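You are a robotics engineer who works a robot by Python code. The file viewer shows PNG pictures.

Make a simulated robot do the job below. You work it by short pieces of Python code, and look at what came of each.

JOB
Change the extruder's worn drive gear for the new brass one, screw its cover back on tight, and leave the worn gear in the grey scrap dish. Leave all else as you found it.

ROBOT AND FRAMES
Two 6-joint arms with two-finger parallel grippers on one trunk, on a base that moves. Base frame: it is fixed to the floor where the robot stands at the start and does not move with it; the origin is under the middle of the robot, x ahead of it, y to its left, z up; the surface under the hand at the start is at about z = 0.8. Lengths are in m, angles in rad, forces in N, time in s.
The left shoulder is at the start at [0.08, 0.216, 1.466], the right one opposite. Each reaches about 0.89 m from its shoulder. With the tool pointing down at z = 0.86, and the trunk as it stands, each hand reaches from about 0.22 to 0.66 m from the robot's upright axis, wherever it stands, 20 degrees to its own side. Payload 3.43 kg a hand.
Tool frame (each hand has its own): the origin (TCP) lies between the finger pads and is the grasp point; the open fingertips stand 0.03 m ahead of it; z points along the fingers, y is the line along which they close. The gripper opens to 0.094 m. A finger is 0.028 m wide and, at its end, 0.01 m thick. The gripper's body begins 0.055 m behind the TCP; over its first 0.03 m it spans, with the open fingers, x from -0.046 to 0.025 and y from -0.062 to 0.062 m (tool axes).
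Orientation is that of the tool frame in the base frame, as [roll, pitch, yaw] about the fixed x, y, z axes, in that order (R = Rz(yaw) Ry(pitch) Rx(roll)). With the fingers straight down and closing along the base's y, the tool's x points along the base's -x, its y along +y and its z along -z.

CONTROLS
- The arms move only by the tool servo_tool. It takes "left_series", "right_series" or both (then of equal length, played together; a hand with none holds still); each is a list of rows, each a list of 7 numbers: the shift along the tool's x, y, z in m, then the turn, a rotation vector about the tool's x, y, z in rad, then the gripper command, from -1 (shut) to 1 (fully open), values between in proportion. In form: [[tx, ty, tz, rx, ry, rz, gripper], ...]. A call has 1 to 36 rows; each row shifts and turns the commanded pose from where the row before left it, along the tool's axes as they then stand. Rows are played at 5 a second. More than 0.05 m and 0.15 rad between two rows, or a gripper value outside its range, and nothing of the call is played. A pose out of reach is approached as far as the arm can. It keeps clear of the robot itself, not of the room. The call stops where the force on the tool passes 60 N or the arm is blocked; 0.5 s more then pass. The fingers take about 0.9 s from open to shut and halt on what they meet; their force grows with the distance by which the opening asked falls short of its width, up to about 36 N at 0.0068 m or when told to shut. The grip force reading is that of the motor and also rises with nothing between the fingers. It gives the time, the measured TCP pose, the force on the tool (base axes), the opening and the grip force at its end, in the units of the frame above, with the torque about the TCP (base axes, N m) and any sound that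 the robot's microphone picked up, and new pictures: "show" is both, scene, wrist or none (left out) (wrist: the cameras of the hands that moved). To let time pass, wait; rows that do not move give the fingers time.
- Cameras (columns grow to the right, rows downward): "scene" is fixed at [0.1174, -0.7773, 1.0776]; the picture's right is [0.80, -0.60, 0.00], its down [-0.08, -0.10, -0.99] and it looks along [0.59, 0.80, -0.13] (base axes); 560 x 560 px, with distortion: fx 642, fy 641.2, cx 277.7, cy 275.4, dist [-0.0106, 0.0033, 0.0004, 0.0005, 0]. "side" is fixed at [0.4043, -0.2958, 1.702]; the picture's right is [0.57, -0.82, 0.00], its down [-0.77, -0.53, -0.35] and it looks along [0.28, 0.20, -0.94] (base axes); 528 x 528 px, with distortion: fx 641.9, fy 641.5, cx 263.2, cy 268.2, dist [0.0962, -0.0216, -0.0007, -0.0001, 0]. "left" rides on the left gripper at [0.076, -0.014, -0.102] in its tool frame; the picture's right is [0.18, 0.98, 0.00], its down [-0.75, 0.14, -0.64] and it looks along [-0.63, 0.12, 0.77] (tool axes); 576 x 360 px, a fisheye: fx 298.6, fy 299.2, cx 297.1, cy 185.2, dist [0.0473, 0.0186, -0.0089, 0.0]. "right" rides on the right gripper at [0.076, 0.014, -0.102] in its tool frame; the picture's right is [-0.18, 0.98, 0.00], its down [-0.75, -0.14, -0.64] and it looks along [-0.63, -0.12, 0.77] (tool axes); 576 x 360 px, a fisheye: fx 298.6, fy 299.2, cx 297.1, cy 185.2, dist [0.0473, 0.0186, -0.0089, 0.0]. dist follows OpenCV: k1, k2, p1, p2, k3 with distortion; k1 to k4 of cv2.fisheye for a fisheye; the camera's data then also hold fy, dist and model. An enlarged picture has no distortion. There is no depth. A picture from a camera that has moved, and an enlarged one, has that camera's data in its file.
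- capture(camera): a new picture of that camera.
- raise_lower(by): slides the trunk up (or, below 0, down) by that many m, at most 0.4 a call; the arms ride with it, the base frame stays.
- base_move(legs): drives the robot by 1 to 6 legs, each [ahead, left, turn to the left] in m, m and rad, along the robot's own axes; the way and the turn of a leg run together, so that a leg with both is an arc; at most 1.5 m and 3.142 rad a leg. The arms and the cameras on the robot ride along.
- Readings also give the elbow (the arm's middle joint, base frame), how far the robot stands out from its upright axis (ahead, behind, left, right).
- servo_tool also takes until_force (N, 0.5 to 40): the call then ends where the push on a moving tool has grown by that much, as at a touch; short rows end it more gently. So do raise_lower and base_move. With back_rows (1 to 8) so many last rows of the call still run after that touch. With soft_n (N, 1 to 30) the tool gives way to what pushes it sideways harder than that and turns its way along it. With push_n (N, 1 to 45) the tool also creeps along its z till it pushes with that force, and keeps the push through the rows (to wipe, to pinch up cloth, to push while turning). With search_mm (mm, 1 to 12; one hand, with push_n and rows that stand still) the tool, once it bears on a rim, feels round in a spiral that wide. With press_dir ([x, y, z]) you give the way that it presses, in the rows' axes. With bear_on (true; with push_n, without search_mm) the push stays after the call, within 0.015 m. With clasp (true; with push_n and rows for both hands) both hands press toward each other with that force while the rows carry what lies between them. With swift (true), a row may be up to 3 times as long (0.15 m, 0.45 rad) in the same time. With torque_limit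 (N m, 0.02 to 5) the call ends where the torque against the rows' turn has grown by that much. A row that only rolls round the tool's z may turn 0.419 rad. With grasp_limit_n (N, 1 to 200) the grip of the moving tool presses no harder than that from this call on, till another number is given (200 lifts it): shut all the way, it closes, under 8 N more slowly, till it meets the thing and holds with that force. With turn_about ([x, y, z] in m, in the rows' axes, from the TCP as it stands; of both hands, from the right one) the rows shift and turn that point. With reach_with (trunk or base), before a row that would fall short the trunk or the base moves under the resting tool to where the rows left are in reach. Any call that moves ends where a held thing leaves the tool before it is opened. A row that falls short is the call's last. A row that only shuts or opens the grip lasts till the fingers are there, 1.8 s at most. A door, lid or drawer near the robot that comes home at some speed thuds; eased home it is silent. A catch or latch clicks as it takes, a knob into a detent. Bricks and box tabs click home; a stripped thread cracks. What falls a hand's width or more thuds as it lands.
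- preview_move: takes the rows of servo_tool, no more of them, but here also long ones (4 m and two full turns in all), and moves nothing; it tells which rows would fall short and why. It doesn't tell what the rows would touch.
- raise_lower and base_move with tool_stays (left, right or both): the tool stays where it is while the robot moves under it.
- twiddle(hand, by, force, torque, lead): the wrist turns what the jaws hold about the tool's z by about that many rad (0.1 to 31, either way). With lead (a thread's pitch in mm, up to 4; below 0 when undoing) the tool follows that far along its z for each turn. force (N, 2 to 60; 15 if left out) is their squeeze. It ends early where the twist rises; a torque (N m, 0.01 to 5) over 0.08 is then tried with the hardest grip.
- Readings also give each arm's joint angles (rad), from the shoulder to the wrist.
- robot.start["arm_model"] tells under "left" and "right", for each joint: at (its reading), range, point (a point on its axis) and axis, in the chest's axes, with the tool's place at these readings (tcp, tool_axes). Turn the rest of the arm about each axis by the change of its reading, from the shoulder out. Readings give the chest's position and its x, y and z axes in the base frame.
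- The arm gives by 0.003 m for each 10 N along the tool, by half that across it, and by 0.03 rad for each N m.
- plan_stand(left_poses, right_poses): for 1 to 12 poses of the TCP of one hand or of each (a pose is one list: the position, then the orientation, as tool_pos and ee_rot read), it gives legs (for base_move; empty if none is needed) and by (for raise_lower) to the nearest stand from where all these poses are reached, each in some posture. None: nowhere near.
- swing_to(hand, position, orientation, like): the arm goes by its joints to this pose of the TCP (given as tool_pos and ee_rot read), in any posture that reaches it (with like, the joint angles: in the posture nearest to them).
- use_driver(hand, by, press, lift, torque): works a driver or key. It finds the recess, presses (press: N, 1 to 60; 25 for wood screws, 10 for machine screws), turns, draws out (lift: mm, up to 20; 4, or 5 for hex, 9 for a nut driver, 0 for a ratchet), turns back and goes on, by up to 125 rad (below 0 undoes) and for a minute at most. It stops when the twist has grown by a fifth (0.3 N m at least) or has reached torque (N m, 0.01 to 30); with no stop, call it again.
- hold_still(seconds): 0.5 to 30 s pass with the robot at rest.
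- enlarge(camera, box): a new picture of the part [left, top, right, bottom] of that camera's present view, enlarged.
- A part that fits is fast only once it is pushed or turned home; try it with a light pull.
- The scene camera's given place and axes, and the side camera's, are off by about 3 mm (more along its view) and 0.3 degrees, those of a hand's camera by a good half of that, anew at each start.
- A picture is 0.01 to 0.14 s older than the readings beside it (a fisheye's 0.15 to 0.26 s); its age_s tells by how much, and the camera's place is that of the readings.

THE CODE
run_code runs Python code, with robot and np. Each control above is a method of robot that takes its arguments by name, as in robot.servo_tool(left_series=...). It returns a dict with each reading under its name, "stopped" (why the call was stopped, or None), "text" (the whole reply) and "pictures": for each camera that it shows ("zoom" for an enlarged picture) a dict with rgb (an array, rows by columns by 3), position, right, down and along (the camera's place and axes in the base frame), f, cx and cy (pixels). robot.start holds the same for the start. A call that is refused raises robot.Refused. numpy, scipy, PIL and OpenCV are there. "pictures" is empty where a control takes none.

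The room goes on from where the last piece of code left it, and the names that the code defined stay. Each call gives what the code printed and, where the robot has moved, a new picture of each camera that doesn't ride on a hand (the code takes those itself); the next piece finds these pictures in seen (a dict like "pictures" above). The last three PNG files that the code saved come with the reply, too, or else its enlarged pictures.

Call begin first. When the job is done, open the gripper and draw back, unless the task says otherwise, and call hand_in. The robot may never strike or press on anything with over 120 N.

Request:
begin()

```text
The code runs in /workdir/runs/start0.
t: 0.0
left_tool_pos: [0.5191, 0.1157, 1.0086]
left_ee_rot: [3.14, 0.0, 3.141]
left_wrist_force: [0.1, -0.3, -0.5]
left_torque: [0.02, -0.01, -0.01]
left_opening: 0.0938
left_gripper_force: 0.1
left_joint angles: [-0.223, 0.297, 0.0, 1.655, 0.0, -1.951, 0.223]
left_elbow: [0.2174, 0.1824, 1.1316]
right_tool_pos: [0.475, -0.4258, 1.018]
right_ee_rot: [3.141, 0.002, -3.141]
right_wrist_force: [-0.4, -0.4, -0.9]
right_torque: [0.0, -0.01, -0.01]
right_opening: 0.0941
right_gripper_force: 0.1
right_joint angles: [0.49, 0.297, 0.0, 1.686, 0.0, -1.984, -0.49]
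right_elbow: [0.2041, -0.282, 1.1299]
trunk travel left (down, up): [-0.797, 0.043]
robot x, y, heading: [0.0016, -0.0, -0.001]
stands out: [0.565, 0.332, 0.304, 0.488]
chest position: [0.0001, 0.0004, 1.466]
chest axes: [[1.0, 0.0, -0.0002], [0.0, 1.0, 0.0001], [0.0002, -0.0001, 1.0]]
at 0 s; pictures: scene, side
```

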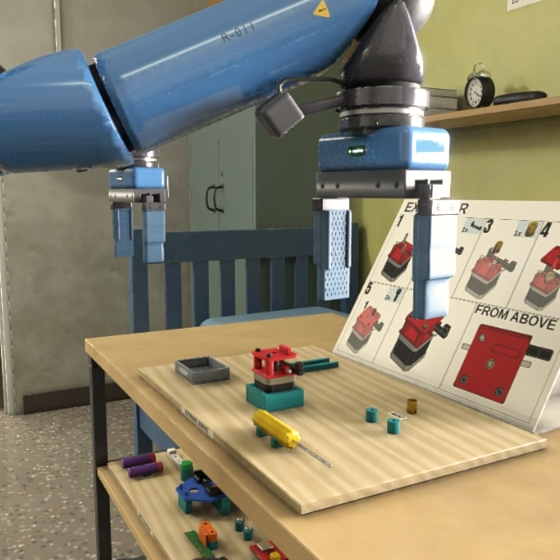

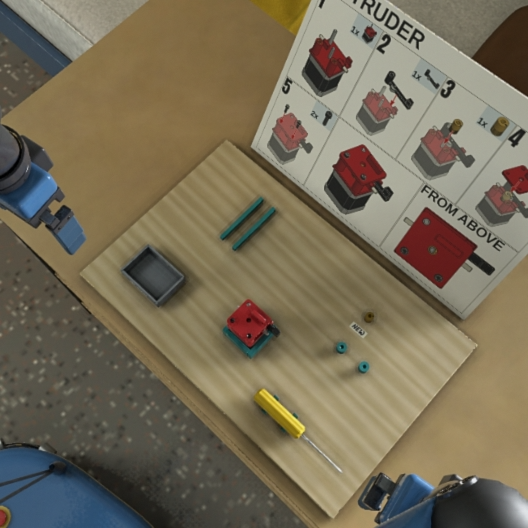

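```python
print(robot.start.keys())
print(robot.start['arm_model'])
from PIL import Image
def save(p,name):
    Image.fromarray(p['rgb']).save(name)
r=robot.enlarge(camera='side',box=[250,0,528,320]); save(r['pictures']['zoom'],'a.png')
print({k:v for k,v in r['pictures']['zoom'].items() if k!='rgb'}, r['pictures']['zoom']['rgb'].shape)
r=robot.enlarge(camera='side',box=[205,280,295,370]); save(r['pictures']['zoom'],'b.png')
r=robot.enlarge(camera='scene',box=[230,330,330,430]); save(r['pictures']['zoom'],'c.png')
```

```text
dict_keys(['stopped', 'text', 't', 'left_tool_pos', 'left_ee_rot', 'left_wrist_force', 'left_torque', 'left_opening', 'left_gripper_force', 'left_joint angles', 'left_elbow', 'right_tool_pos', 'right_ee_rot', 'right_wrist_force', 'right_torque', 'right_opening', 'right_gripper_force', 'right_joint angles', 'right_elbow', 'trunk travel left (down, up)', 'robot x, y, heading', 'stands out', 'chest position', 'chest axes', 'pictures', 'arm_model'])
{'left': {'at': [-0.22393, 0.29706, 0.0, 1.65405, 0.0, -1.95128, 0.22393], 'range': [[-1.8675, 1.8675], [-1.15192, 2.16421], [0.0, 0.0], [0.03491, 2.56563], [-2.86234, 2.86234], [-2.00713, 2.00713], [-3.00197, 3.00197]], 'point': [[0.0796, 0.2157, 0.1021], [0.0797, 0.2157, 0.0002], [0.1107, 0.2087, -0.1037], [0.2177, 0.1843, -0.3355], [0.3231, 0.1603, -0.3321], [0.5186, 0.1157, -0.2518], [0.5186, 0.1157, -0.3218]], 'axis': [[-0.0002, 0.0001, 1.0], [-0.2221, -0.975, 0.0], [0.0, 0.0, 0.0], [-0.2221, -0.975, 0.0], [-0.9052, 0.2062, -0.3716], [-0.2221, -0.975, 0.0], [-0.0002, 0.0, 1.0]], 'slides': [False, False, False, False, False, False, False], 'tcp': [0.5186, 0.1157, -0.4568], 'tool_axes': [[-1.0, 0.0, -0.0002], [0.0, 1.0, 0.0], [0.0002, 0.0, -1.0]]}, 'right': {'at': [0.48991, 0.2974, 0.0, 1.68616, -0.00017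, -1.98357, -0.48991], 'range': [[-1.8675, 1.8675], [-1.15192, 2.16421], [0.0, 0.0], [0.03491, 2.56563], [-2.86234, 2.86234], [-2.00713, 2.00713], [-3.00197, 3.00197]], 'point': [[0.0796, -0.2155, 0.1021], [0.0797, -0.2155, 0.0002], [0.1078, -0.2305, -0.1037], [0.2047, -0.2822, -0.3354], [0.2999, -0.333, -0.3285], [0.4744, -0.4261, -0.2418], [0.4744, -0.4261, -0.3118]], 'axis': [[0.0002, -0.0001, -1.0], [-0.4706, -0.8823, -0.0001], [0.0, 0.0, 0.0], [-0.4706, -0.8823, -0.0001], [0.8081, -0.431, 0.4014], [-0.4706, -0.8823, 0.0], [0.0002, -0.0001, -1.0]], 'slides': [False, False, False, False, False, False, False], 'tcp': [0.4744, -0.4261, -0.4468], 'tool_axes': [[-1.0, 0.0, -0.0002], [0.0, 1.0, -0.0001], [0.0002, -0.0001, -1.0]]}}
{'position': array([ 0.4043, -0.2958,  1.702 ]), 'right': array([ 0.5689, -0.8224,  0.    ]), 'down': array([-0.7715, -0.5336, -0.3465]), 'along': array([ 0.2849,  0.1971, -0.9381]), 'f': 1073.1, 'cx': 85.9, 'cy': 441.2, 'age_s': 0.1} (528, 528, 3)
at 0 s; pictures: a.png, b.png, c.png
```

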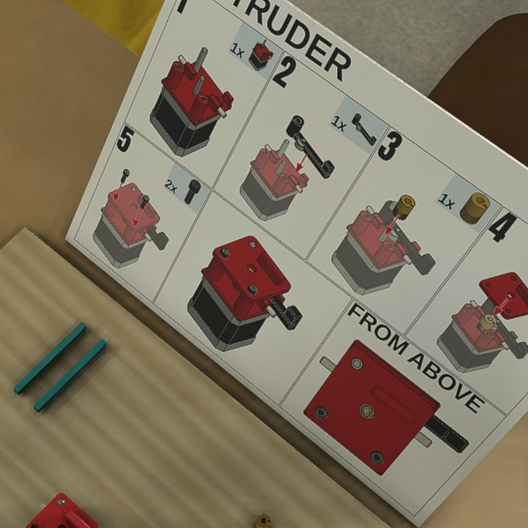

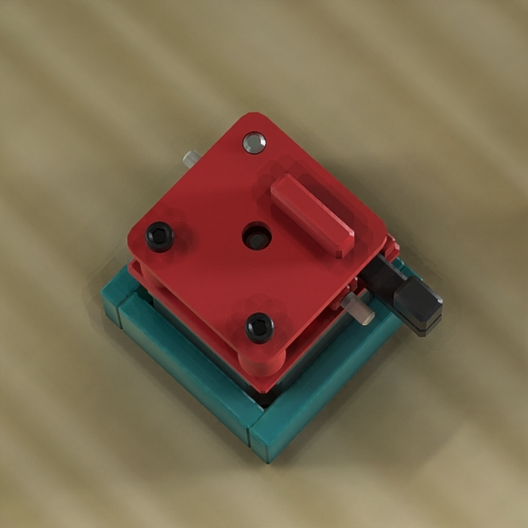

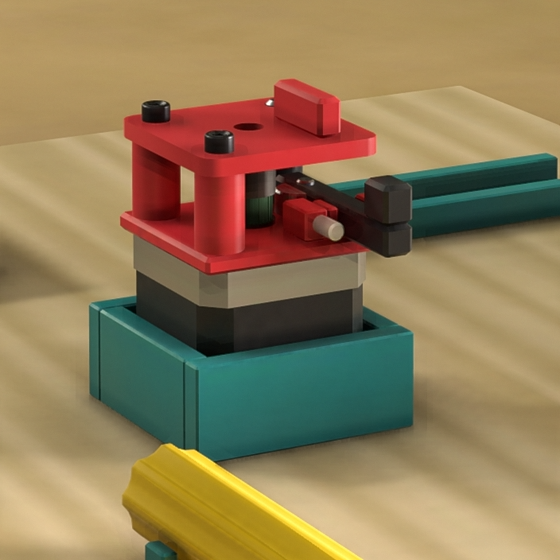

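```python
r=robot.enlarge(camera='side',box=[270,0,400,130]); save(r['pictures']['zoom'],'a.png')
r=robot.enlarge(camera='side',box=[398,100,528,230]); save(r['pictures']['zoom'],'b.png')
r=robot.enlarge(camera='side',box=[255,80,405,230]); save(r['pictures']['zoom'],'c.png')
```

```text
at 0 s; pictures: a.png, b.png, c.png
```

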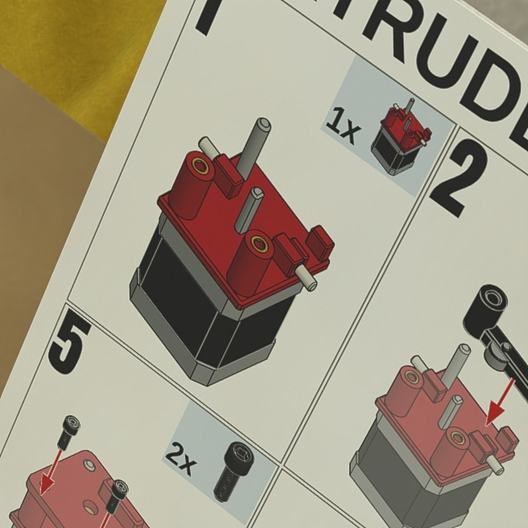

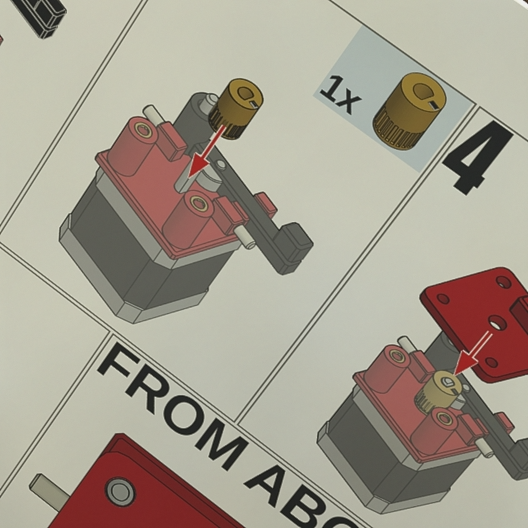

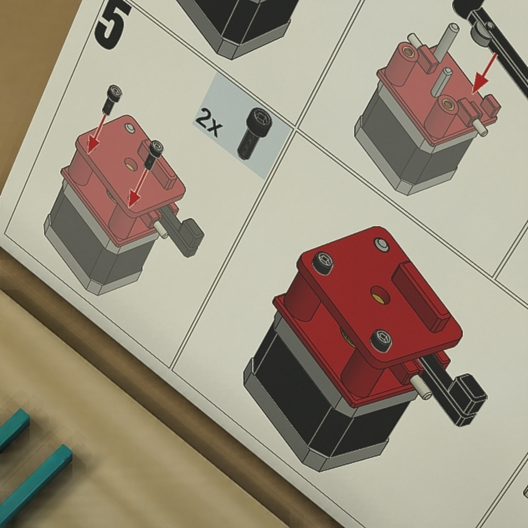

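```python
r=robot.enlarge(camera='side',box=[245,375,355,485]); save(r['pictures']['zoom'],'a.png')
r=robot.enlarge(camera='side',box=[310,295,400,385]); save(r['pictures']['zoom'],'b.png')
r=robot.enlarge(camera='scene',box=[240,385,340,485]); save(r['pictures']['zoom'],'c.png')
```

```text
at 0 s; pictures: a.png, b.png, c.png
```

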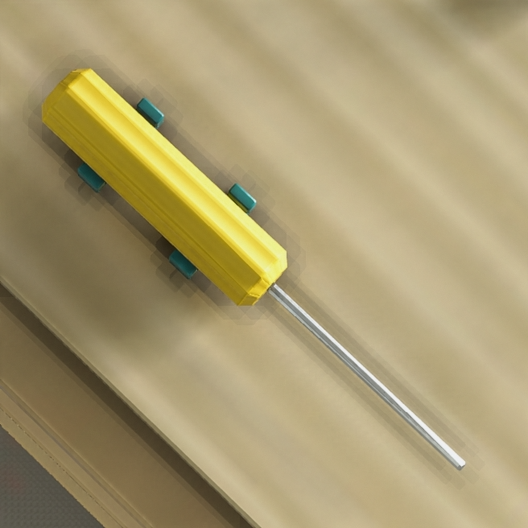

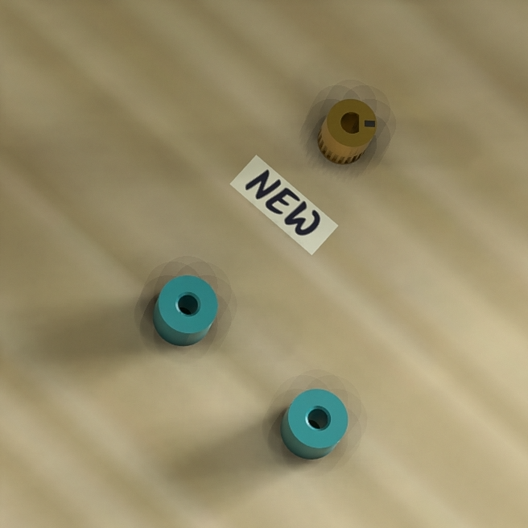

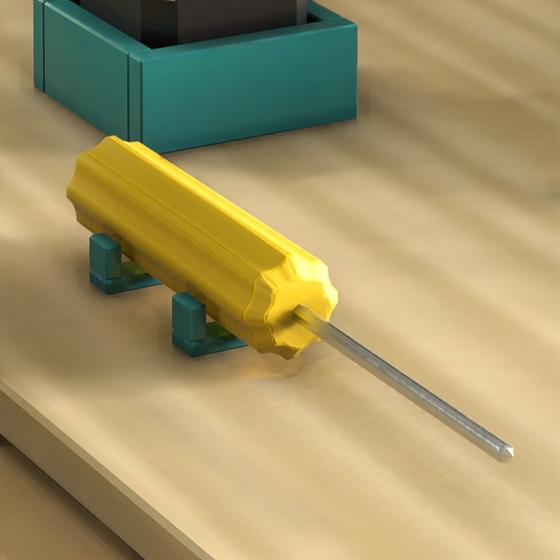

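```python
r=robot.enlarge(camera='scene',box=[345,365,440,460]); save(r['pictures']['zoom'],'a.png')
r=robot.enlarge(camera='side',box=[385,185,505,305]); save(r['pictures']['zoom'],'b.png')
r=robot.enlarge(camera='scene',box=[330,190,560,420]); save(r['pictures']['zoom'],'c.png')
```

```text
at 0 s; pictures: a.png, b.png, c.png
```

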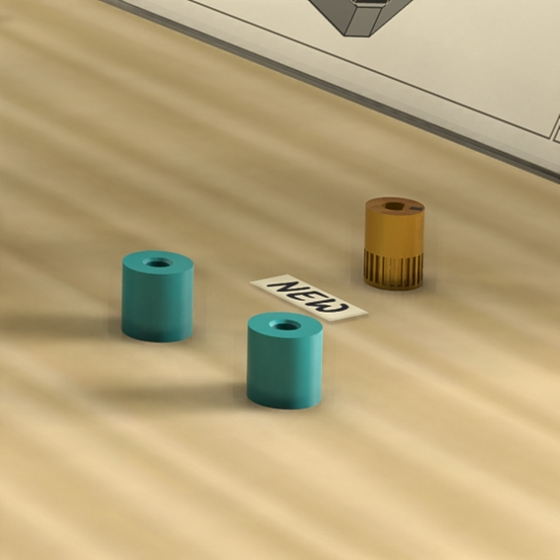

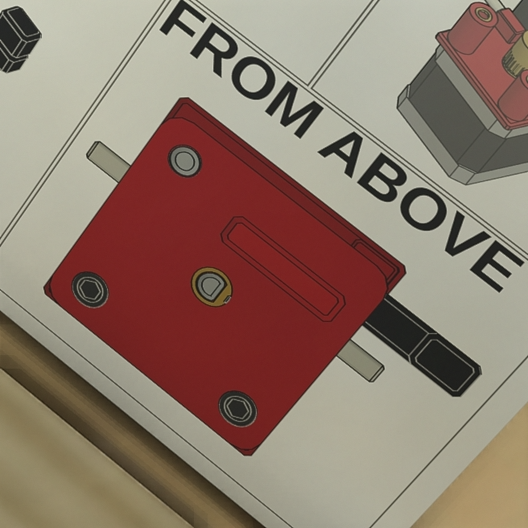

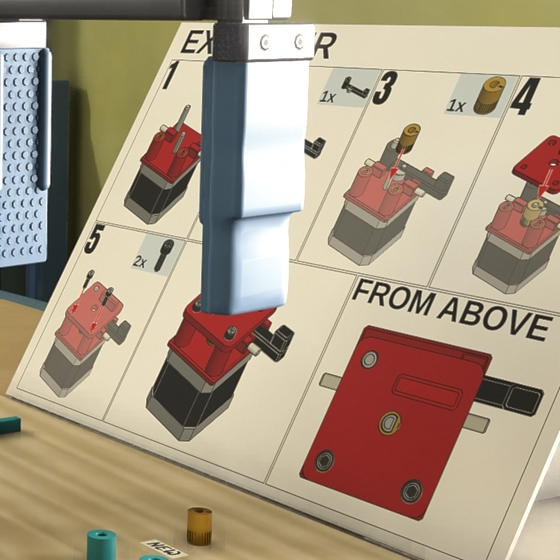

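```python
import time, cv2
from scipy.spatial.transform import Rotation as Rot
np.set_printoptions(precision=4, suppress=True)
def ray(p,uv):
    u,v=uv
    if 'dist' in p and p['dist'] is not None:
        K=np.array([[p['f'],0,p['cx']],[0,p.get('fy',p['f']),p['cy']],[0,0,1.]])
        pts=np.array([[[u,v]]],float)
        if 'fish' in str(p.get('model','')):
            n=cv2.fisheye.undistortPoints(pts,K,np.array(p['dist'],float))[0,0]
        else:
            n=cv2.undistortPoints(pts,K,np.array(p['dist'],float))[0,0]
    else:
        n=np.array([(u-p['cx'])/p['f'],(v-p['cy'])/p['f']])
    d=n[0]*np.array(p['right'])+n[1]*np.array(p['down'])+np.array(p['along'])
    return np.array(p['position'],float), d/np.linalg.norm(d)
def proj(p,X):
    X=np.atleast_2d(X)-np.array(p['position'])
    c=np.stack([X@np.array(p['right']),X@np.array(p['down']),X@np.array(p['along'])],1)
    if 'dist' in p and p['dist'] is not None:
        K=np.array([[p['f'],0,p['cx']],[0,p.get('fy',p['f']),p['cy']],[0,0,1.]])
        if 'fish' in str(p.get('model','')):
            return cv2.fisheye.projectPoints(c[None],np.zeros(3),np.zeros(3),K,np.array(p['dist'],float))[0].reshape(-1,2).squeeze()
        return cv2.projectPoints(c,np.zeros(3),np.zeros(3),K,np.array(p['dist'],float))[0].reshape(-1,2).squeeze()
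    return np.stack([p['cx']+p['f']*c[:,0]/c[:,2],p['cy']+p['f']*c[:,1]/c[:,2]],1).squeeze()
def tri(*obs):
    A=np.zeros((3,3));b=np.zeros(3);rs=[]
    for p,uv in obs:
        o,d=ray(p,uv);M=np.eye(3)-np.outer(d,d);A+=M;b+=M@o;rs.append((o,M))
    X=np.linalg.solve(A,b)
    return X,[round(float(np.linalg.norm(M@(X-o)))*1000,2) for o,M in rs]
def onz(p,uv,z):
    o,d=ray(p,uv);return o+d*(z-o[2])/d[2]
def zoom(cam,box,name=None):
    p=robot.enlarge(camera=cam,box=[int(round(b)) for b in box])['pictures']['zoom']
    if name: save(p,name)
    return p
S=robot.start['pictures']
print({k:v for k,v in S['side'].items() if k!='rgb'})
eS=zoom('side',[205,280,295,370]); eC=zoom('scene',[230,330,330,430])
for n,a,b in [('screwA',(159,235),(155,104)),('screwB',(260,326),(219,135)),('hole',(257,235),(248,127)),('pin',(254,142),(270,101)),('lever',(420,300),(388,182))]:
    print(n,tri((eS,a),(eC,b)))
dS=zoom('side',[245,375,355,485]); dC=zoom('scene',[240,385,340,485])
for n,a,b in [('tip',(463,467),(510,455)),('root',(271,287),(300,314))]:
    print(n,tri((dS,a),(dC,b)))
gS=zoom('side',[310,295,400,385]); gC=zoom('scene',[345,365,440,460])
for n,a,b in [('gear',(351,122),(394,206)),('h1',(188,304),(157,263)),('h2',(318,418),(285,325)),('label',(256,155),(290,275))]:
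    print(n,tri((gS,a),(gC,b)))
```

```text
{'position': array([ 0.4043, -0.2958,  1.702 ]), 'right': array([ 0.5689, -0.8224,  0.    ]), 'down': array([-0.7715, -0.5336, -0.3465]), 'along': array([ 0.2849,  0.1971, -0.9381]), 'f': 641.9, 'cx': 263.2, 'cy': 268.2, 'fy': 641.5, 'dist': array([ 0.0962, -0.0216, -0.0007, -0.0001,  0.    ]), 'model': 'radial', 'age_s': 0.1}
screwA (array([ 0.5683, -0.1305,  0.8829]), [1.77, 1.77])
screwB (array([ 0.564 , -0.1612,  0.8827]), [1.85, 1.85])
hole (array([ 0.5816, -0.1479,  0.8792]), [1.85, 1.85])
pin (array([ 0.5984, -0.1345,  0.8801]), [2.48, 2.48])
lever (array([ 0.5914, -0.1858,  0.8732]), [1.88, 1.88])
tip (array([ 0.4951, -0.3543,  0.8268]), [1.77, 1.77])
root (array([ 0.5049, -0.2855,  0.8266]), [1.9, 1.9])
gear (array([ 0.6942, -0.2749,  0.8298]), [2.06, 2.06])
h1 (array([ 0.6348, -0.2665,  0.8277]), [2.06, 2.06])
h2 (array([ 0.6291, -0.306 ,  0.8278]), [2.03, 2.03])
label (array([ 0.6794, -0.2601,  0.814 ]), [1.76, 1.76])
at 0 s; pictures: 017_zoom.png, 018_zoom.png, 019_zoom.png
```

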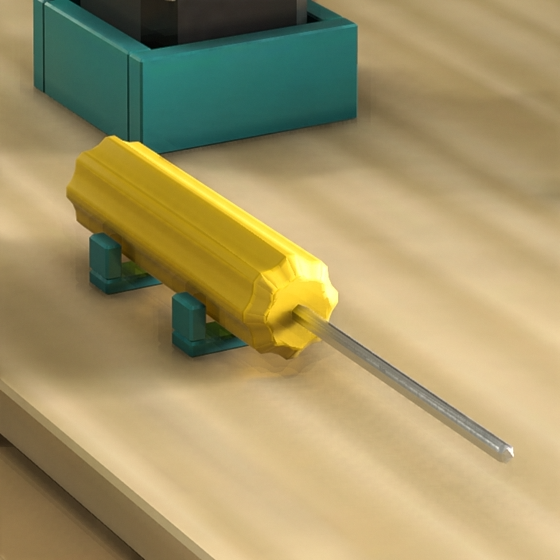

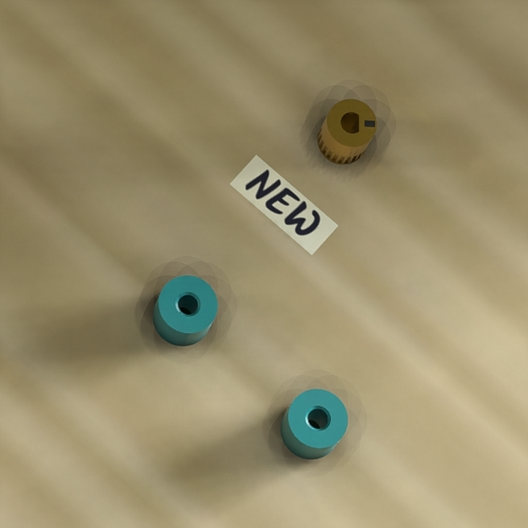

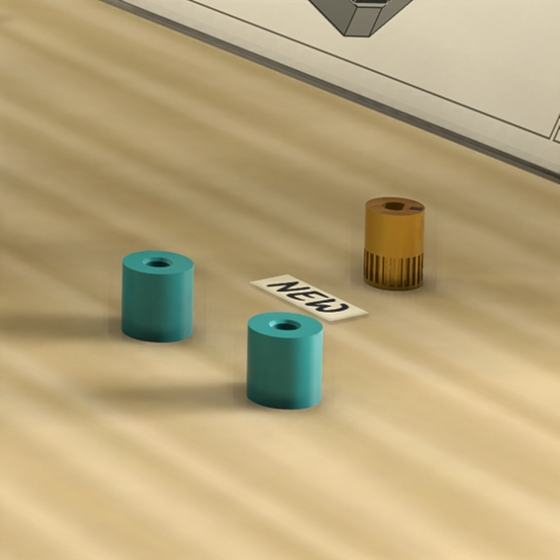

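```python
st={'r':robot.start}
G={'left':1.0,'right':1.0}
def upd(r):
    st['r']=r; return r
def pose(h,r=None):
    r=r or st['r']
    return np.array(r[h+'_tool_pos'],float), Rot.from_euler('xyz',r[h+'_ee_rot']).as_matrix()
def Rdown(yaw=0.):
    # fingers down; yaw 0: closing along base y, tool x along -x (camera toward the robot)
    return Rot.from_euler('z',yaw).as_matrix()@np.diag([-1.,1,-1])
def eul(R): return Rot.from_matrix(R).as_euler('xyz')
def mkrows(p0,R0,p1,R1,g,step=0.03,astep=0.12,nmin=1):
    rv=Rot.from_matrix(R0.T@R1).as_rotvec()
    n=max(nmin,int(np.ceil(np.linalg.norm(p1-p0)/step)),int(np.ceil(np.linalg.norm(rv)/astep)))
    rows=[];R=R0.copy();dR=Rot.from_rotvec(rv/n).as_matrix()
    for i in range(n):
        rows.append([*(R.T@(p1-p0)/n),*(rv/n),g]);R=R@dR
    return [[float(x) for x in r] for r in rows]
def rep(r,h):
    print(h,'pos',np.array(r[h+'_tool_pos']),'rot',np.array(r[h+'_ee_rot']),'F',r[h+'_wrist_force'],'T',r[h+'_torque'],'open',r[h+'_opening'],'gf',r[h+'_gripper_force'],'stop',r['stopped'])
    for l in r['text'].split('\n'):
        if any(w in l.lower() for w in ['sound','short','heard','click','thud']): print('   >>',l)
def servo(h,rows,**kw):
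    return upd(robot.servo_tool(**{h+'_series':rows},**kw))
def goto(h,p=None,R=None,g=None,step=0.03,astep=0.12,nmin=1,quiet=False,**kw):
    p0,R0=pose(h)
    p=p0 if p is None else np.array(p,float); R=R0 if R is None else R
    if g is not None: G[h]=g
    rows=mkrows(p0,R0,p,R,G[h],step,astep,nmin)
    for i in range(0,len(rows),36):
        r=servo(h,rows[i:i+36],**kw)
        if r['stopped']: break
    if not quiet or r['stopped']: rep(r,h)
    return r
def prev(h,p,R):
    p0,R0=pose(h)
    rows=mkrows(p0,R0,np.array(p,float),R,G[h],0.05,0.15)
    return robot.preview_move(**{h+'_series':rows[:36]})['text']
def cap(cam,name=None):
    r=robot.capture(camera=cam); p=r['pictures'][cam]
    if name: save(p,name)
    return p
pl=cap('left','a.png'); pr=cap('right','b.png')
print({k:v for k,v in pr.items() if k!='rgb'})
print(robot.capture(camera='left').keys())
print(robot.start['right_tool_pos'], robot.start['right_ee_rot'])
```

```text
{'position': array([ 0.3984, -0.4117,  1.1196]), 'right': array([ 0.1846,  0.9828, -0.    ]), 'down': array([ 0.7532, -0.1415,  0.6424]), 'along': array([ 0.6314, -0.1186, -0.7664]), 'f': 298.6, 'cx': 297.1, 'cy': 185.2, 'fy': 299.2, 'dist': array([ 0.0473,  0.0186, -0.0089,  0.    ]), 'model': 'fisheye', 'age_s': 0.201}
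dict_keys(['stopped', 'text', 'taken', 'pictures'])
[0.475, -0.4258, 1.018] [3.141, 0.002, -3.141]
at 0 s; pictures: a.png, b.png
```

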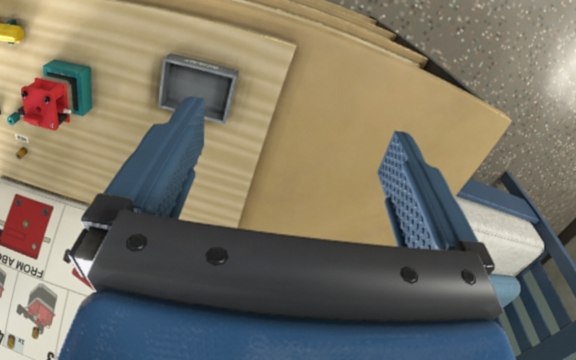

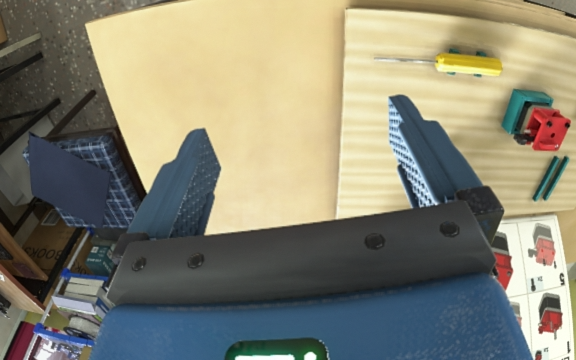

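```python
AM=robot.start['arm_model']
def fk(h,q,chest=None):
    m=AM[h];T=np.eye(4)
    pts=[]
    for i in range(7):
        ax=np.array(m['axis'][i]);pt=np.array(m['point'][i])
        pts.append(T[:3,:3]@pt+T[:3,3])
        if np.linalg.norm(ax)<.5: continue
        Ri=Rot.from_rotvec(ax/np.linalg.norm(ax)*(q[i]-m['at'][i])).as_matrix()
        Ti=np.eye(4);Ti[:3,:3]=Ri;Ti[:3,3]=pt-Ri@pt;T=T@Ti
    c=np.array(st['r']['chest position']) if chest is None else np.array([0,0,chest])
    return T[:3,:3]@np.array(m['tcp'])+T[:3,3]+c, T[:3,:3]@np.array(m['tool_axes']).T, np.array(pts)+c
from scipy.optimize import least_squares
def ik(h,p,R,chest=None,q0=None):
    m=AM[h];idx=[0,1,3,4,5,6]
    q0=np.array(st['r'][h+'_joint angles'] if q0 is None else q0,float)
    lo=np.array([m['range'][i][0] for i in idx]);hi=np.array([m['range'][i][1] for i in idx])
    def f(x):
        q=np.zeros(7);q[idx]=x;pp,RR,_=fk(h,q,chest)
        return np.r_[pp-p,0.2*Rot.from_matrix(RR.T@R).as_rotvec()]
    s=least_squares(f,np.clip(q0[idx],lo+1e-4,hi-1e-4),bounds=(lo,hi))
    q=np.zeros(7);q[idx]=s.x
    return q,round(float(np.linalg.norm(s.fun))*1000,1)
a=zoom('side',[110,185,290,320],'a.png'); b=zoom('scene',[165,300,350,420],'b.png')
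print('dish',onz(S['side'],(153,274),0.83),'rails',onz(S['side'],(248,224),0.82))
for ch in [1.466,1.40,1.35,1.30]:
    print('chest',ch)
    for h,n,p in [('right','gear',[.694,-.275,.85]),('right','gearup',[.694,-.275,.95]),('right','extr',[.58,-.15,.9]),('right','extrup',[.58,-.15,1.0]),('right','rails',[.68,-.05,.86]),('right','dish',[.54,.0,.87]),('left','drv',[.565,-.16,1.0]),('left','drvup',[.565,-.16,1.05])]:
        print('  ',h,n,*ik(h,np.array(p),Rdown(0),ch))
```

```text
dish [0.5716 0.0128 0.83  ] rails [ 0.7174 -0.0514  0.82  ]
chest 1.466
   right gear [ 0.0964  0.8576  0.      0.2177 -0.0001 -0.9404 -0.0963] 45.0
   right gearup [ 0.0964  0.9993  0.      0.2177 -0.0001 -1.1992 -0.0963] 5.4
   right extr [-0.1303  0.4428  0.      1.0876 -0.0001 -1.5307  0.1304] 0.0
   right extrup [-0.1303  0.4431  0.      1.4012 -0.     -1.8446  0.1304] 0.0
   right rails [-0.2692  0.8737  0.      0.2177 -0.0001 -0.9578  0.2692] 44.1
   right dish [-0.438   0.4816  0.      0.9287 -0.     -1.4104  0.438 ] 0.0
   left drv [-0.6587  0.857   0.      0.666   0.0001 -1.5235  0.6587] 0.0
   left drvup [-0.6587  0.8371  0.      0.8615  0.0001 -1.699   0.6587] 0.0
chest 1.4
   right gear [ 0.0964  0.9502  0.      0.2177 -0.0001 -1.1112 -0.0963] 17.5
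   right gearup [ 0.0964  0.8648  0.      0.7015 -0.0001 -1.5665 -0.0964] 0.0
   right extr [-0.1303  0.4321  0.      1.3118 -0.     -1.7441  0.1304] 0.0
   right extrup [-0.1303  0.4836  0.      1.5396 -0.     -2.0071  0.1304] 4.6
   right rails [-0.2692  0.9666  0.      0.2177 -0.0001 -1.1274  0.2692] 17.4
   right dish [-0.438   0.4431  0.      1.2005  0.     -1.6437  0.438 ] 0.0
   left drv [-0.6587  0.8397  0.      0.9066  0.0001 -1.7467  0.6587] 0.0
   left drvup [-0.6587  0.8654  0.      1.0146  0.0001 -1.8804  0.6587] 0.0
chest 1.35
   right gear [ 0.0964  1.0226  0.      0.2177 -0.0001 -1.2399 -0.0963] 0.2
   right gearup [ 0.0964  0.8553  0.      0.8766 -0.0001 -1.7321 -0.0964] 0.0
   right extr [-0.1303  0.4516  0.      1.4385 -0.     -1.8903  0.1304] 0.0
   right extrup [-0.1303  0.4889  0.      1.6417 -0.     -2.0071  0.1304] 33.2
   right rails [-0.2691  1.039   0.      0.2177 -0.     -1.2545  0.2692] 0.7
   right dish [-0.438   0.4485  0.      1.3486  0.     -1.7972  0.438 ] 0.0
   left drv [-0.6587  0.8654  0.      1.0146  0.0001 -1.8804  0.6587] 0.0
   left drvup [-0.6586  0.9116  0.      1.0844  0.0002 -1.9964  0.6587] 0.0
chest 1.3
   right gear [ 0.0964  0.8648  0.      0.7015 -0.0001 -1.5665 -0.0964] 0.0
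   right gearup [ 0.0964  0.8789  0.      0.9881 -0.0001 -1.8672 -0.0964] 0.0
   right extr [-0.1303  0.4836  0.      1.5396 -0.     -2.0071  0.1304] 4.6
   right extrup [-0.1303  0.502   0.      1.7373  0.     -2.0071  0.1304] 60.0
   right rails [-0.2691  0.8908  0.      0.6823 -0.     -1.5733  0.2692] 0.0
   right dish [-0.438   0.4752  0.      1.4644  0.     -1.9398  0.438 ] 0.0
   left drv [-0.6586  0.9116  0.      1.0844  0.0002 -1.9964  0.6587] 0.0
   left drvup [-0.6586  1.0054  0.      1.0271  0.0002 -2.0071  0.6587] 21.0
at 0 s; pictures: a.png, b.png
```

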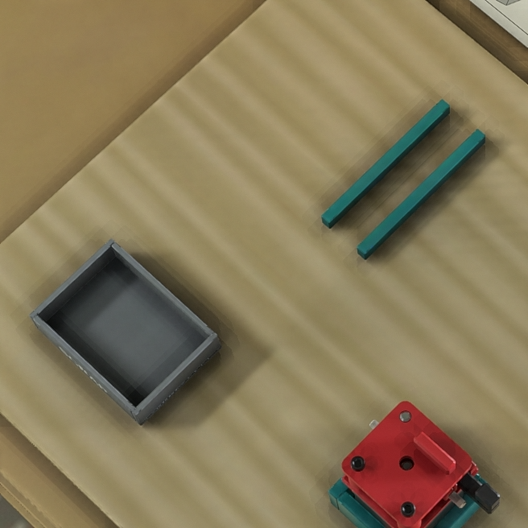

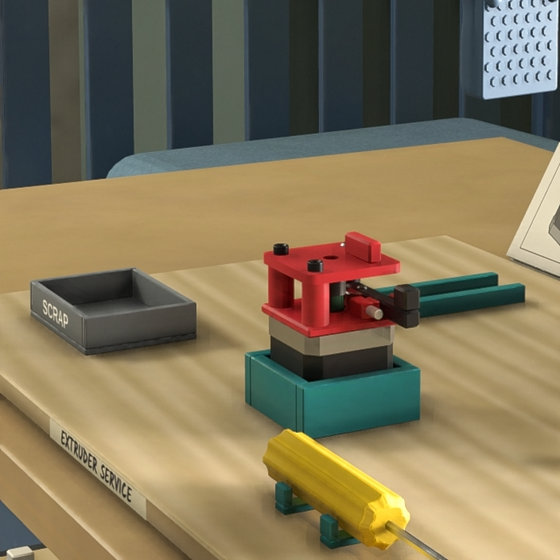

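```python
def zoomat(cam,X,half,name=None,base=None):
    b=base or cap(cam)
    u,v=proj(b,X); H,W=b['rgb'].shape[:2]
    u=min(max(u,half),W-half);v=min(max(v,half),H-half)
    return zoom(cam,[u-half,v-half,u+half,v+half],name)
E=np.array([.5816,-.1479,.879])
goto('right',[.58,-.15,.97],Rdown(0))
p=cap('right','a.png')
z=zoomat('right',E,50,'b.png',p)
print({k:v for k,v in z.items() if k!='rgb'},z['rgb'].shape)
print(st['r']['text'])
```

```text
right pos [ 0.5785 -0.15    0.9694] rot [ 3.141  0.    -3.141] F [0.0, 1.0, -0.8] T [0.06, 0.0, 0.01] open 0.0941 gf 0.0 stop None
{'position': array([ 0.5033, -0.1347,  1.0719]), 'right': array([ 0.1834,  0.983 , -0.0012]), 'down': array([ 0.7539, -0.14  ,  0.6419]), 'along': array([ 0.6308, -0.1186, -0.7668]), 'f': 1553.3, 'cx': 276.7, 'cy': 795.8, 'age_s': 0.194} (576, 576, 3)
t: 2.6
left_tool_pos: [0.5192, 0.1155, 1.0084]
left_ee_rot: [3.14, 0.0, 3.141]
left_wrist_force: [-0.6, -0.7, -0.3]
left_torque: [0.0, -0.02, -0.03]
left_opening: 0.0938
left_gripper_force: 0.1
left_joint angles: [-0.223, 0.298, 0.0, 1.653, 0.0, -1.95, 0.223]
left_elbow: [0.2174, 0.1824, 1.1316]
right_tool_pos: [0.5785, -0.15, 0.9694]
right_ee_rot: [3.141, 0.0, -3.141]
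right_wrist_force: [0.0, 1.0, -0.8]
right_torque: [0.06, 0.0, 0.01]
right_opening: 0.0941
right_gripper_force: 0.0
right_joint angles: [-0.131, 0.431, 0.0, 1.328, 0.0, -1.761, 0.133]
right_elbow: [0.266, -0.1901, 1.1525]
right joints allow a turn about the tool's z of: [2.793, -3.142]
trunk travel left (down, up): [-0.797, 0.043]
robot x, y, heading: [0.0016, -0.0, -0.001]
stands out: [0.626, 0.332, 0.304, 0.305]
chest position: [-0.0001, 0.0002, 1.466]
chest axes: [[1.0, 0.0, -0.0001], [0.0, 1.0, 0.0003], [0.0001, -0.0003, 1.0]]
at 3 s; pictures: scene, side, a.png, b.png
```

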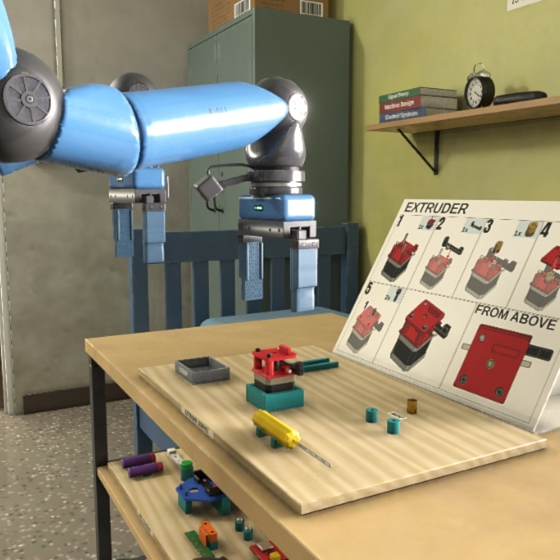

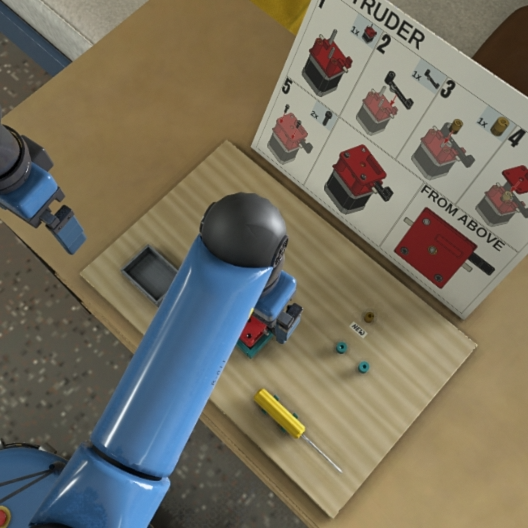

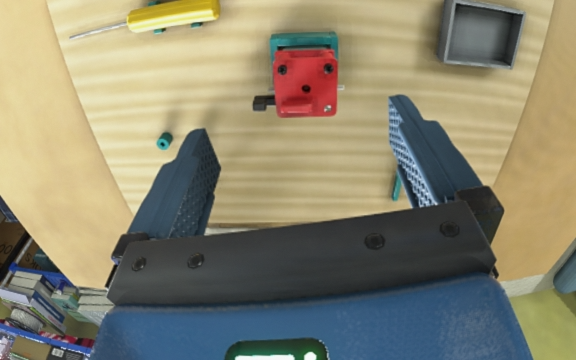

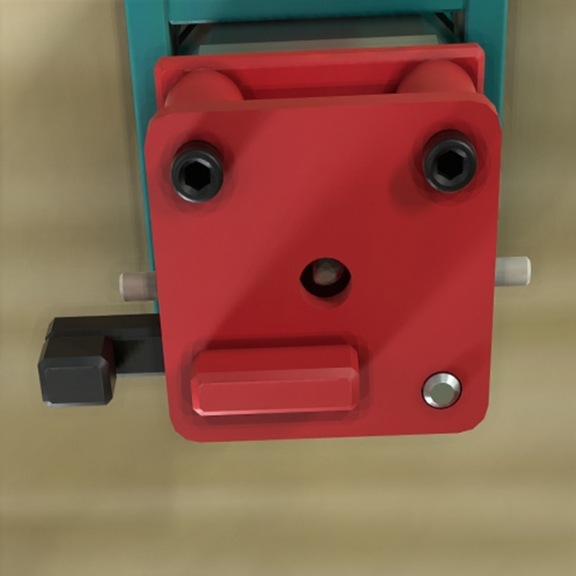

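```python
def still(s=0.5): return upd(robot.hold_still(seconds=s))
for i in range(3):
    r=still(); p=cap('right'); P,R=pose('right')
    print(P,r['right_ee_rot'],r['right_joint angles'],R.T@(p['position']-P),R.T@p['right'],R.T@p['along'], fk('right',r['right_joint angles'])[0])
```

```text
[ 0.5787 -0.15    0.9694] [3.141, 0.002, -3.141] [-0.131, 0.431, 0.0, 1.33, 0.0, -1.761, 0.131] [ 0.075   0.0154 -0.1025] [-0.1837  0.983   0.0015] [-0.6294 -0.1189  0.7679] [ 0.5796 -0.149   0.9713]
[ 0.5786 -0.1501  0.9694] [3.141, 0.002, -3.141] [-0.131, 0.431, 0.0, 1.33, 0.0, -1.761, 0.131] [ 0.075   0.0154 -0.1025] [-0.1837  0.983   0.0015] [-0.6294 -0.1188  0.7679] [ 0.5796 -0.1491  0.9713]
[ 0.5808 -0.15    0.9697] [3.141, 0.002, -3.141] [-0.131, 0.431, 0.0, 1.33, 0.0, -1.763, 0.131] [ 0.077   0.0159 -0.102 ] [-0.1838  0.983   0.0009] [-0.6295 -0.1183  0.768 ] [ 0.5791 -0.1493  0.9713]
at 4 s; pictures: scene, side
```

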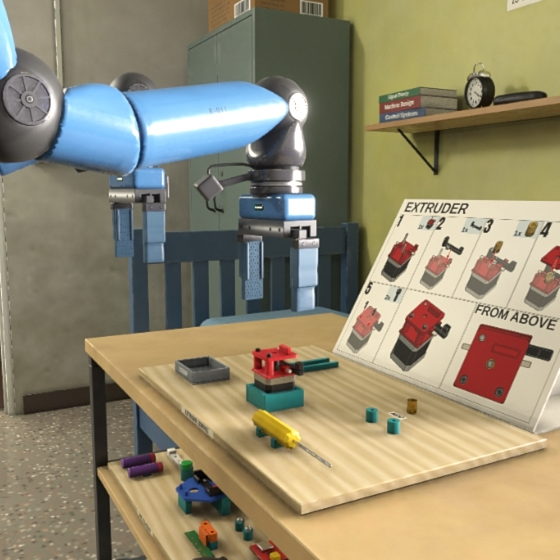

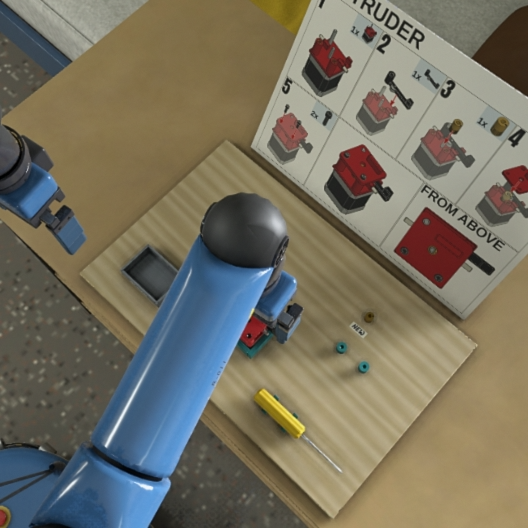

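```python
ref=None
for i in range(10):
    r=still(); z=zoom('right',[255,30,355,130],'a.png'); P,R=pose('right')
    g=cv2.cvtColor(z['rgb'],cv2.COLOR_RGB2GRAY).astype(np.float32)
    if ref is None: ref=g
    sh=cv2.phaseCorrelate(ref,g)[0]
    print(P,r['right_ee_rot'],z['position'],z['along'],np.round(sh,2),r['right_joint angles'],r['chest position'])
```

```text
[ 0.5808 -0.15    0.9697] [3.141, 0.002, -3.141] [ 0.5037 -0.1342  1.0716] [ 0.6311 -0.1175 -0.7667] [0. 0.] [-0.131, 0.431, 0.0, 1.33, 0.0, -1.763, 0.131] [0.0001, 0.0005, 1.466]
[ 0.5808 -0.15    0.9697] [3.141, 0.002, -3.141] [ 0.5037 -0.1342  1.0715] [ 0.6311 -0.1175 -0.7667] [0.27 0.64] [-0.131, 0.431, 0.0, 1.33, 0.0, -1.763, 0.131] [0.0002, 0.0005, 1.466]
[ 0.5808 -0.15    0.9697] [3.141, 0.002, -3.141] [ 0.5036 -0.1342  1.0715] [ 0.6311 -0.1176 -0.7668] [0.18 0.51] [-0.131, 0.431, 0.0, 1.33, 0.0, -1.763, 0.131] [0.0002, 0.0005, 1.466]
[ 0.5808 -0.15    0.9697] [3.141, 0.002, -3.141] [ 0.5036 -0.1342  1.0715] [ 0.6311 -0.1175 -0.7668] [0.28 0.54] [-0.131, 0.431, 0.0, 1.33, 0.0, -1.763, 0.131] [0.0002, 0.0005, 1.466]
[ 0.5808 -0.15    0.9697] [3.141, 0.002, -3.141] [ 0.5036 -0.1342  1.0715] [ 0.6311 -0.1176 -0.7668] [0.34 0.59] [-0.131, 0.431, 0.0, 1.33, 0.0, -1.763, 0.131] [0.0002, 0.0005, 1.466]
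[ 0.5808 -0.15    0.9697] [3.141, 0.002, -3.141] [ 0.5037 -0.1342  1.0715] [ 0.6311 -0.1175 -0.7668] [0.26 0.47] [-0.131, 0.431, 0.0, 1.33, 0.0, -1.763, 0.131] [0.0002, 0.0005, 1.466]
[ 0.5808 -0.15    0.9697] [3.141, 0.002, -3.141] [ 0.5036 -0.1342  1.0715] [ 0.6311 -0.1175 -0.7668] [0.24 0.49] [-0.131, 0.431, 0.0, 1.33, 0.0, -1.763, 0.131] [0.0002, 0.0005, 1.466]
[ 0.5808 -0.15    0.9697] [3.141, 0.002, -3.141] [ 0.5037 -0.1342  1.0715] [ 0.6311 -0.1175 -0.7667] [0.26 0.66] [-0.131, 0.431, 0.0, 1.33, 0.0, -1.763, 0.131] [0.0002, 0.0005, 1.466]
[ 0.5808 -0.15    0.9697] [3.141, 0.002, -3.141] [ 0.5036 -0.1342  1.0715] [ 0.6311 -0.1176 -0.7668] [0.31 0.49] [-0.131, 0.431, 0.0, 1.33, 0.0, -1.763, 0.131] [0.0002, 0.0005, 1.466]
[ 0.5808 -0.15    0.9697] [3.141, 0.002, -3.141] [ 0.5036 -0.1342  1.0715] [ 0.6311 -0.1175 -0.7668] [0.32 0.48] [-0.131, 0.431, 0.0, 1.33, 0.0, -1.763, 0.131] [0.0002, 0.0005, 1.466]
at 9 s; pictures: scene, side, a.png
```

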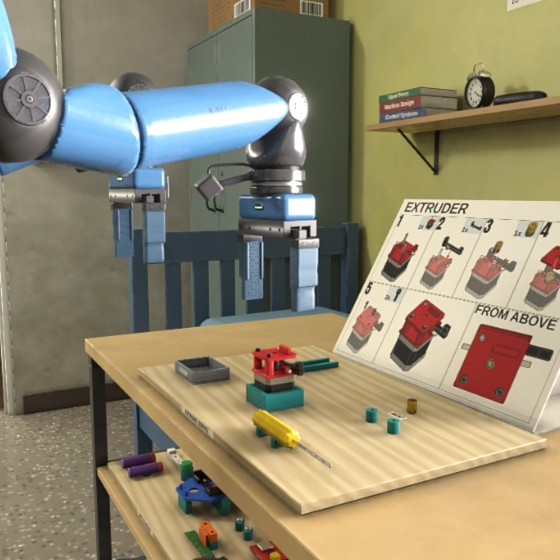

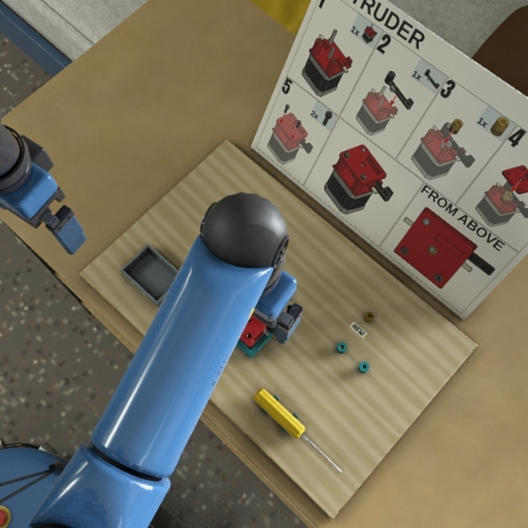

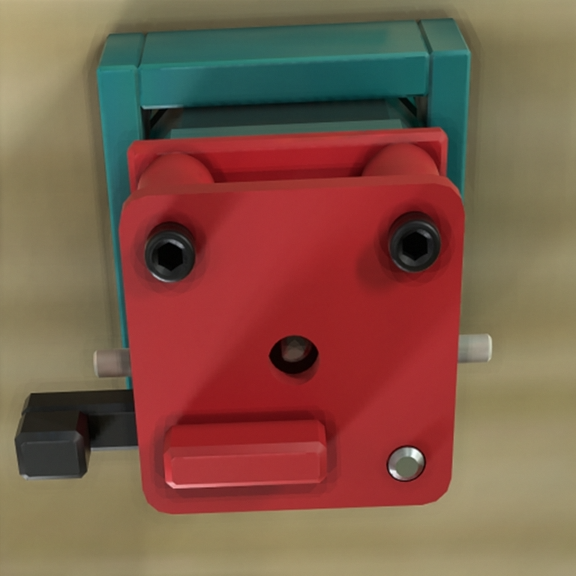

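```python
CMD={'right':(np.array([.58,-.15,.97]),Rdown(0)),'left':pose('left')}
def sync(h): CMD[h]=pose(h)
def goto(h,p=None,R=None,g=None,step=0.03,astep=0.12,nmin=1,quiet=False,**kw):
    p0,R0=CMD[h]
    p=p0 if p is None else np.array(p,float); R=R0 if R is None else R
    if g is not None: G[h]=g
    rows=mkrows(p0,R0,p,R,G[h],step,astep,nmin)
    for i in range(0,len(rows),36):
        r=servo(h,rows[i:i+36],**kw)
        if r['stopped']: break
    CMD[h]=(p.copy(),R.copy())
    pm,Rm=pose(h); e=np.linalg.norm(pm-p); ea=np.linalg.norm(Rot.from_matrix(Rm.T@R).as_rotvec())
    if r['stopped']: sync(h)
    if not quiet or r['stopped'] or e>.004 or ea>.02:
        rep(r,h); print('    err mm',np.round((pm-p)*1000,1),'ang',round(ea,4))
    return r
def shot(h,X,half=45,name=None):
    b=cap(h); z=zoomat(h,X,half,name,b)
    z['cmd']=(CMD[h][0].copy(),CMD[h][1].copy()); z['meas']=pose(h); z['q']=st['r'][h+'_joint angles']; z['hand']=h; z['full']=b
    return z
def montage(ims,name,cols=3,size=None):
    ims=[i['rgb'] if isinstance(i,dict) else i for i in ims]
    if size: ims=[cv2.resize(i,(size,int(size*i.shape[0]/i.shape[1])),interpolation=cv2.INTER_AREA) for i in ims]
    H=max(i.shape[0] for i in ims);W=max(i.shape[1] for i in ims);rows=(len(ims)+cols-1)//cols
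    M=np.zeros((rows*H,cols*W,3),np.uint8)
    for k,i in enumerate(ims): M[k//cols*H:k//cols*H+i.shape[0],k%cols*W:k%cols*W+i.shape[1]]=i
    Image.fromarray(M).save(name)
VR=[]
for yaw,dx,dy,z in [(0,0,0,.94),(45,0,0,.94),(90,0,0,.94),(135,0,0,.94),(90,0,.02,.97),(0,.03,0,.93),(0,-.02,0,.93),(-45,0,0,.94),(-90,0,0,.94),(-135,0,0,.94),(-90,0,-.02,.97),(-20,0,.015,1.0),(0,0,-.015,.94)]:
    r=goto('right',[.58+dx,-.15+dy,z],Rdown(np.radians(yaw)),quiet=True); still()
    v=shot('right',E,55); VR.append(v)
    P,R=pose('right'); print(yaw,np.round((P-CMD['right'][0])*1000,1),np.round(Rot.from_matrix(R@CMD['right'][1].T).as_rotvec()*1000,1),CMD['right'][1].T@(v['position']-CMD['right'][0]))
montage(VR[:12],'a.png',4,300)
```

```text
0 [-1.1  0.8 -0.1] [ 0.6 -2.   0.6] [ 0.0757  0.0152 -0.1022]
45 [ 0.1 -0.5 -0.3] [ 0.4  1.8 -1.8] [ 0.0764  0.0146 -0.101 ]
90 [0.3 0.3 0.1] [-2.   3.6  0.8] [ 0.0751  0.0137 -0.1013]
135 [0.1 0.1 0.1] [ 0.3  6.8 -1.6] [ 0.0759  0.0131 -0.1014]
90 [-0.7 -0.2  0.1] [-3.   0.6  3.8] [ 0.0746  0.0137 -0.1024]
0 [-0.7 -0.4  0.7] [1.6 3.  2.6] [ 0.0759  0.0141 -0.1012]
0 [-0.5 -0.5  0.1] [1.6 3.  2.6] [ 0.0772  0.0138 -0.1009]
-45 [-0.7 -1.1 -1.1] [ 8.2  1.7 -1.2] [ 0.0767  0.0141 -0.1021]
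-90 [-0.4 -1.1 -1.2] [5.  2.6 0.2] [ 0.0755  0.0143 -0.1014]
-135 [ 0.8 -1.3 -1.3] [-3.8  6.1 -1.4] [ 0.0772  0.0146 -0.0994]
-90 [-1.2  0.3  0. ] [-1.   0.6 -1.8] [ 0.0771  0.0138 -0.1019]
-20 [-1.  -0.9 -1.2] [ 0.6 -0.2  2.5] [ 0.0783  0.0147 -0.0998]
0 [-0.9  0.9 -0.8] [ 1.6  4.  -2.6] [ 0.0753  0.0145 -0.1022]
at 39 s; pictures: scene, side, a.png
```

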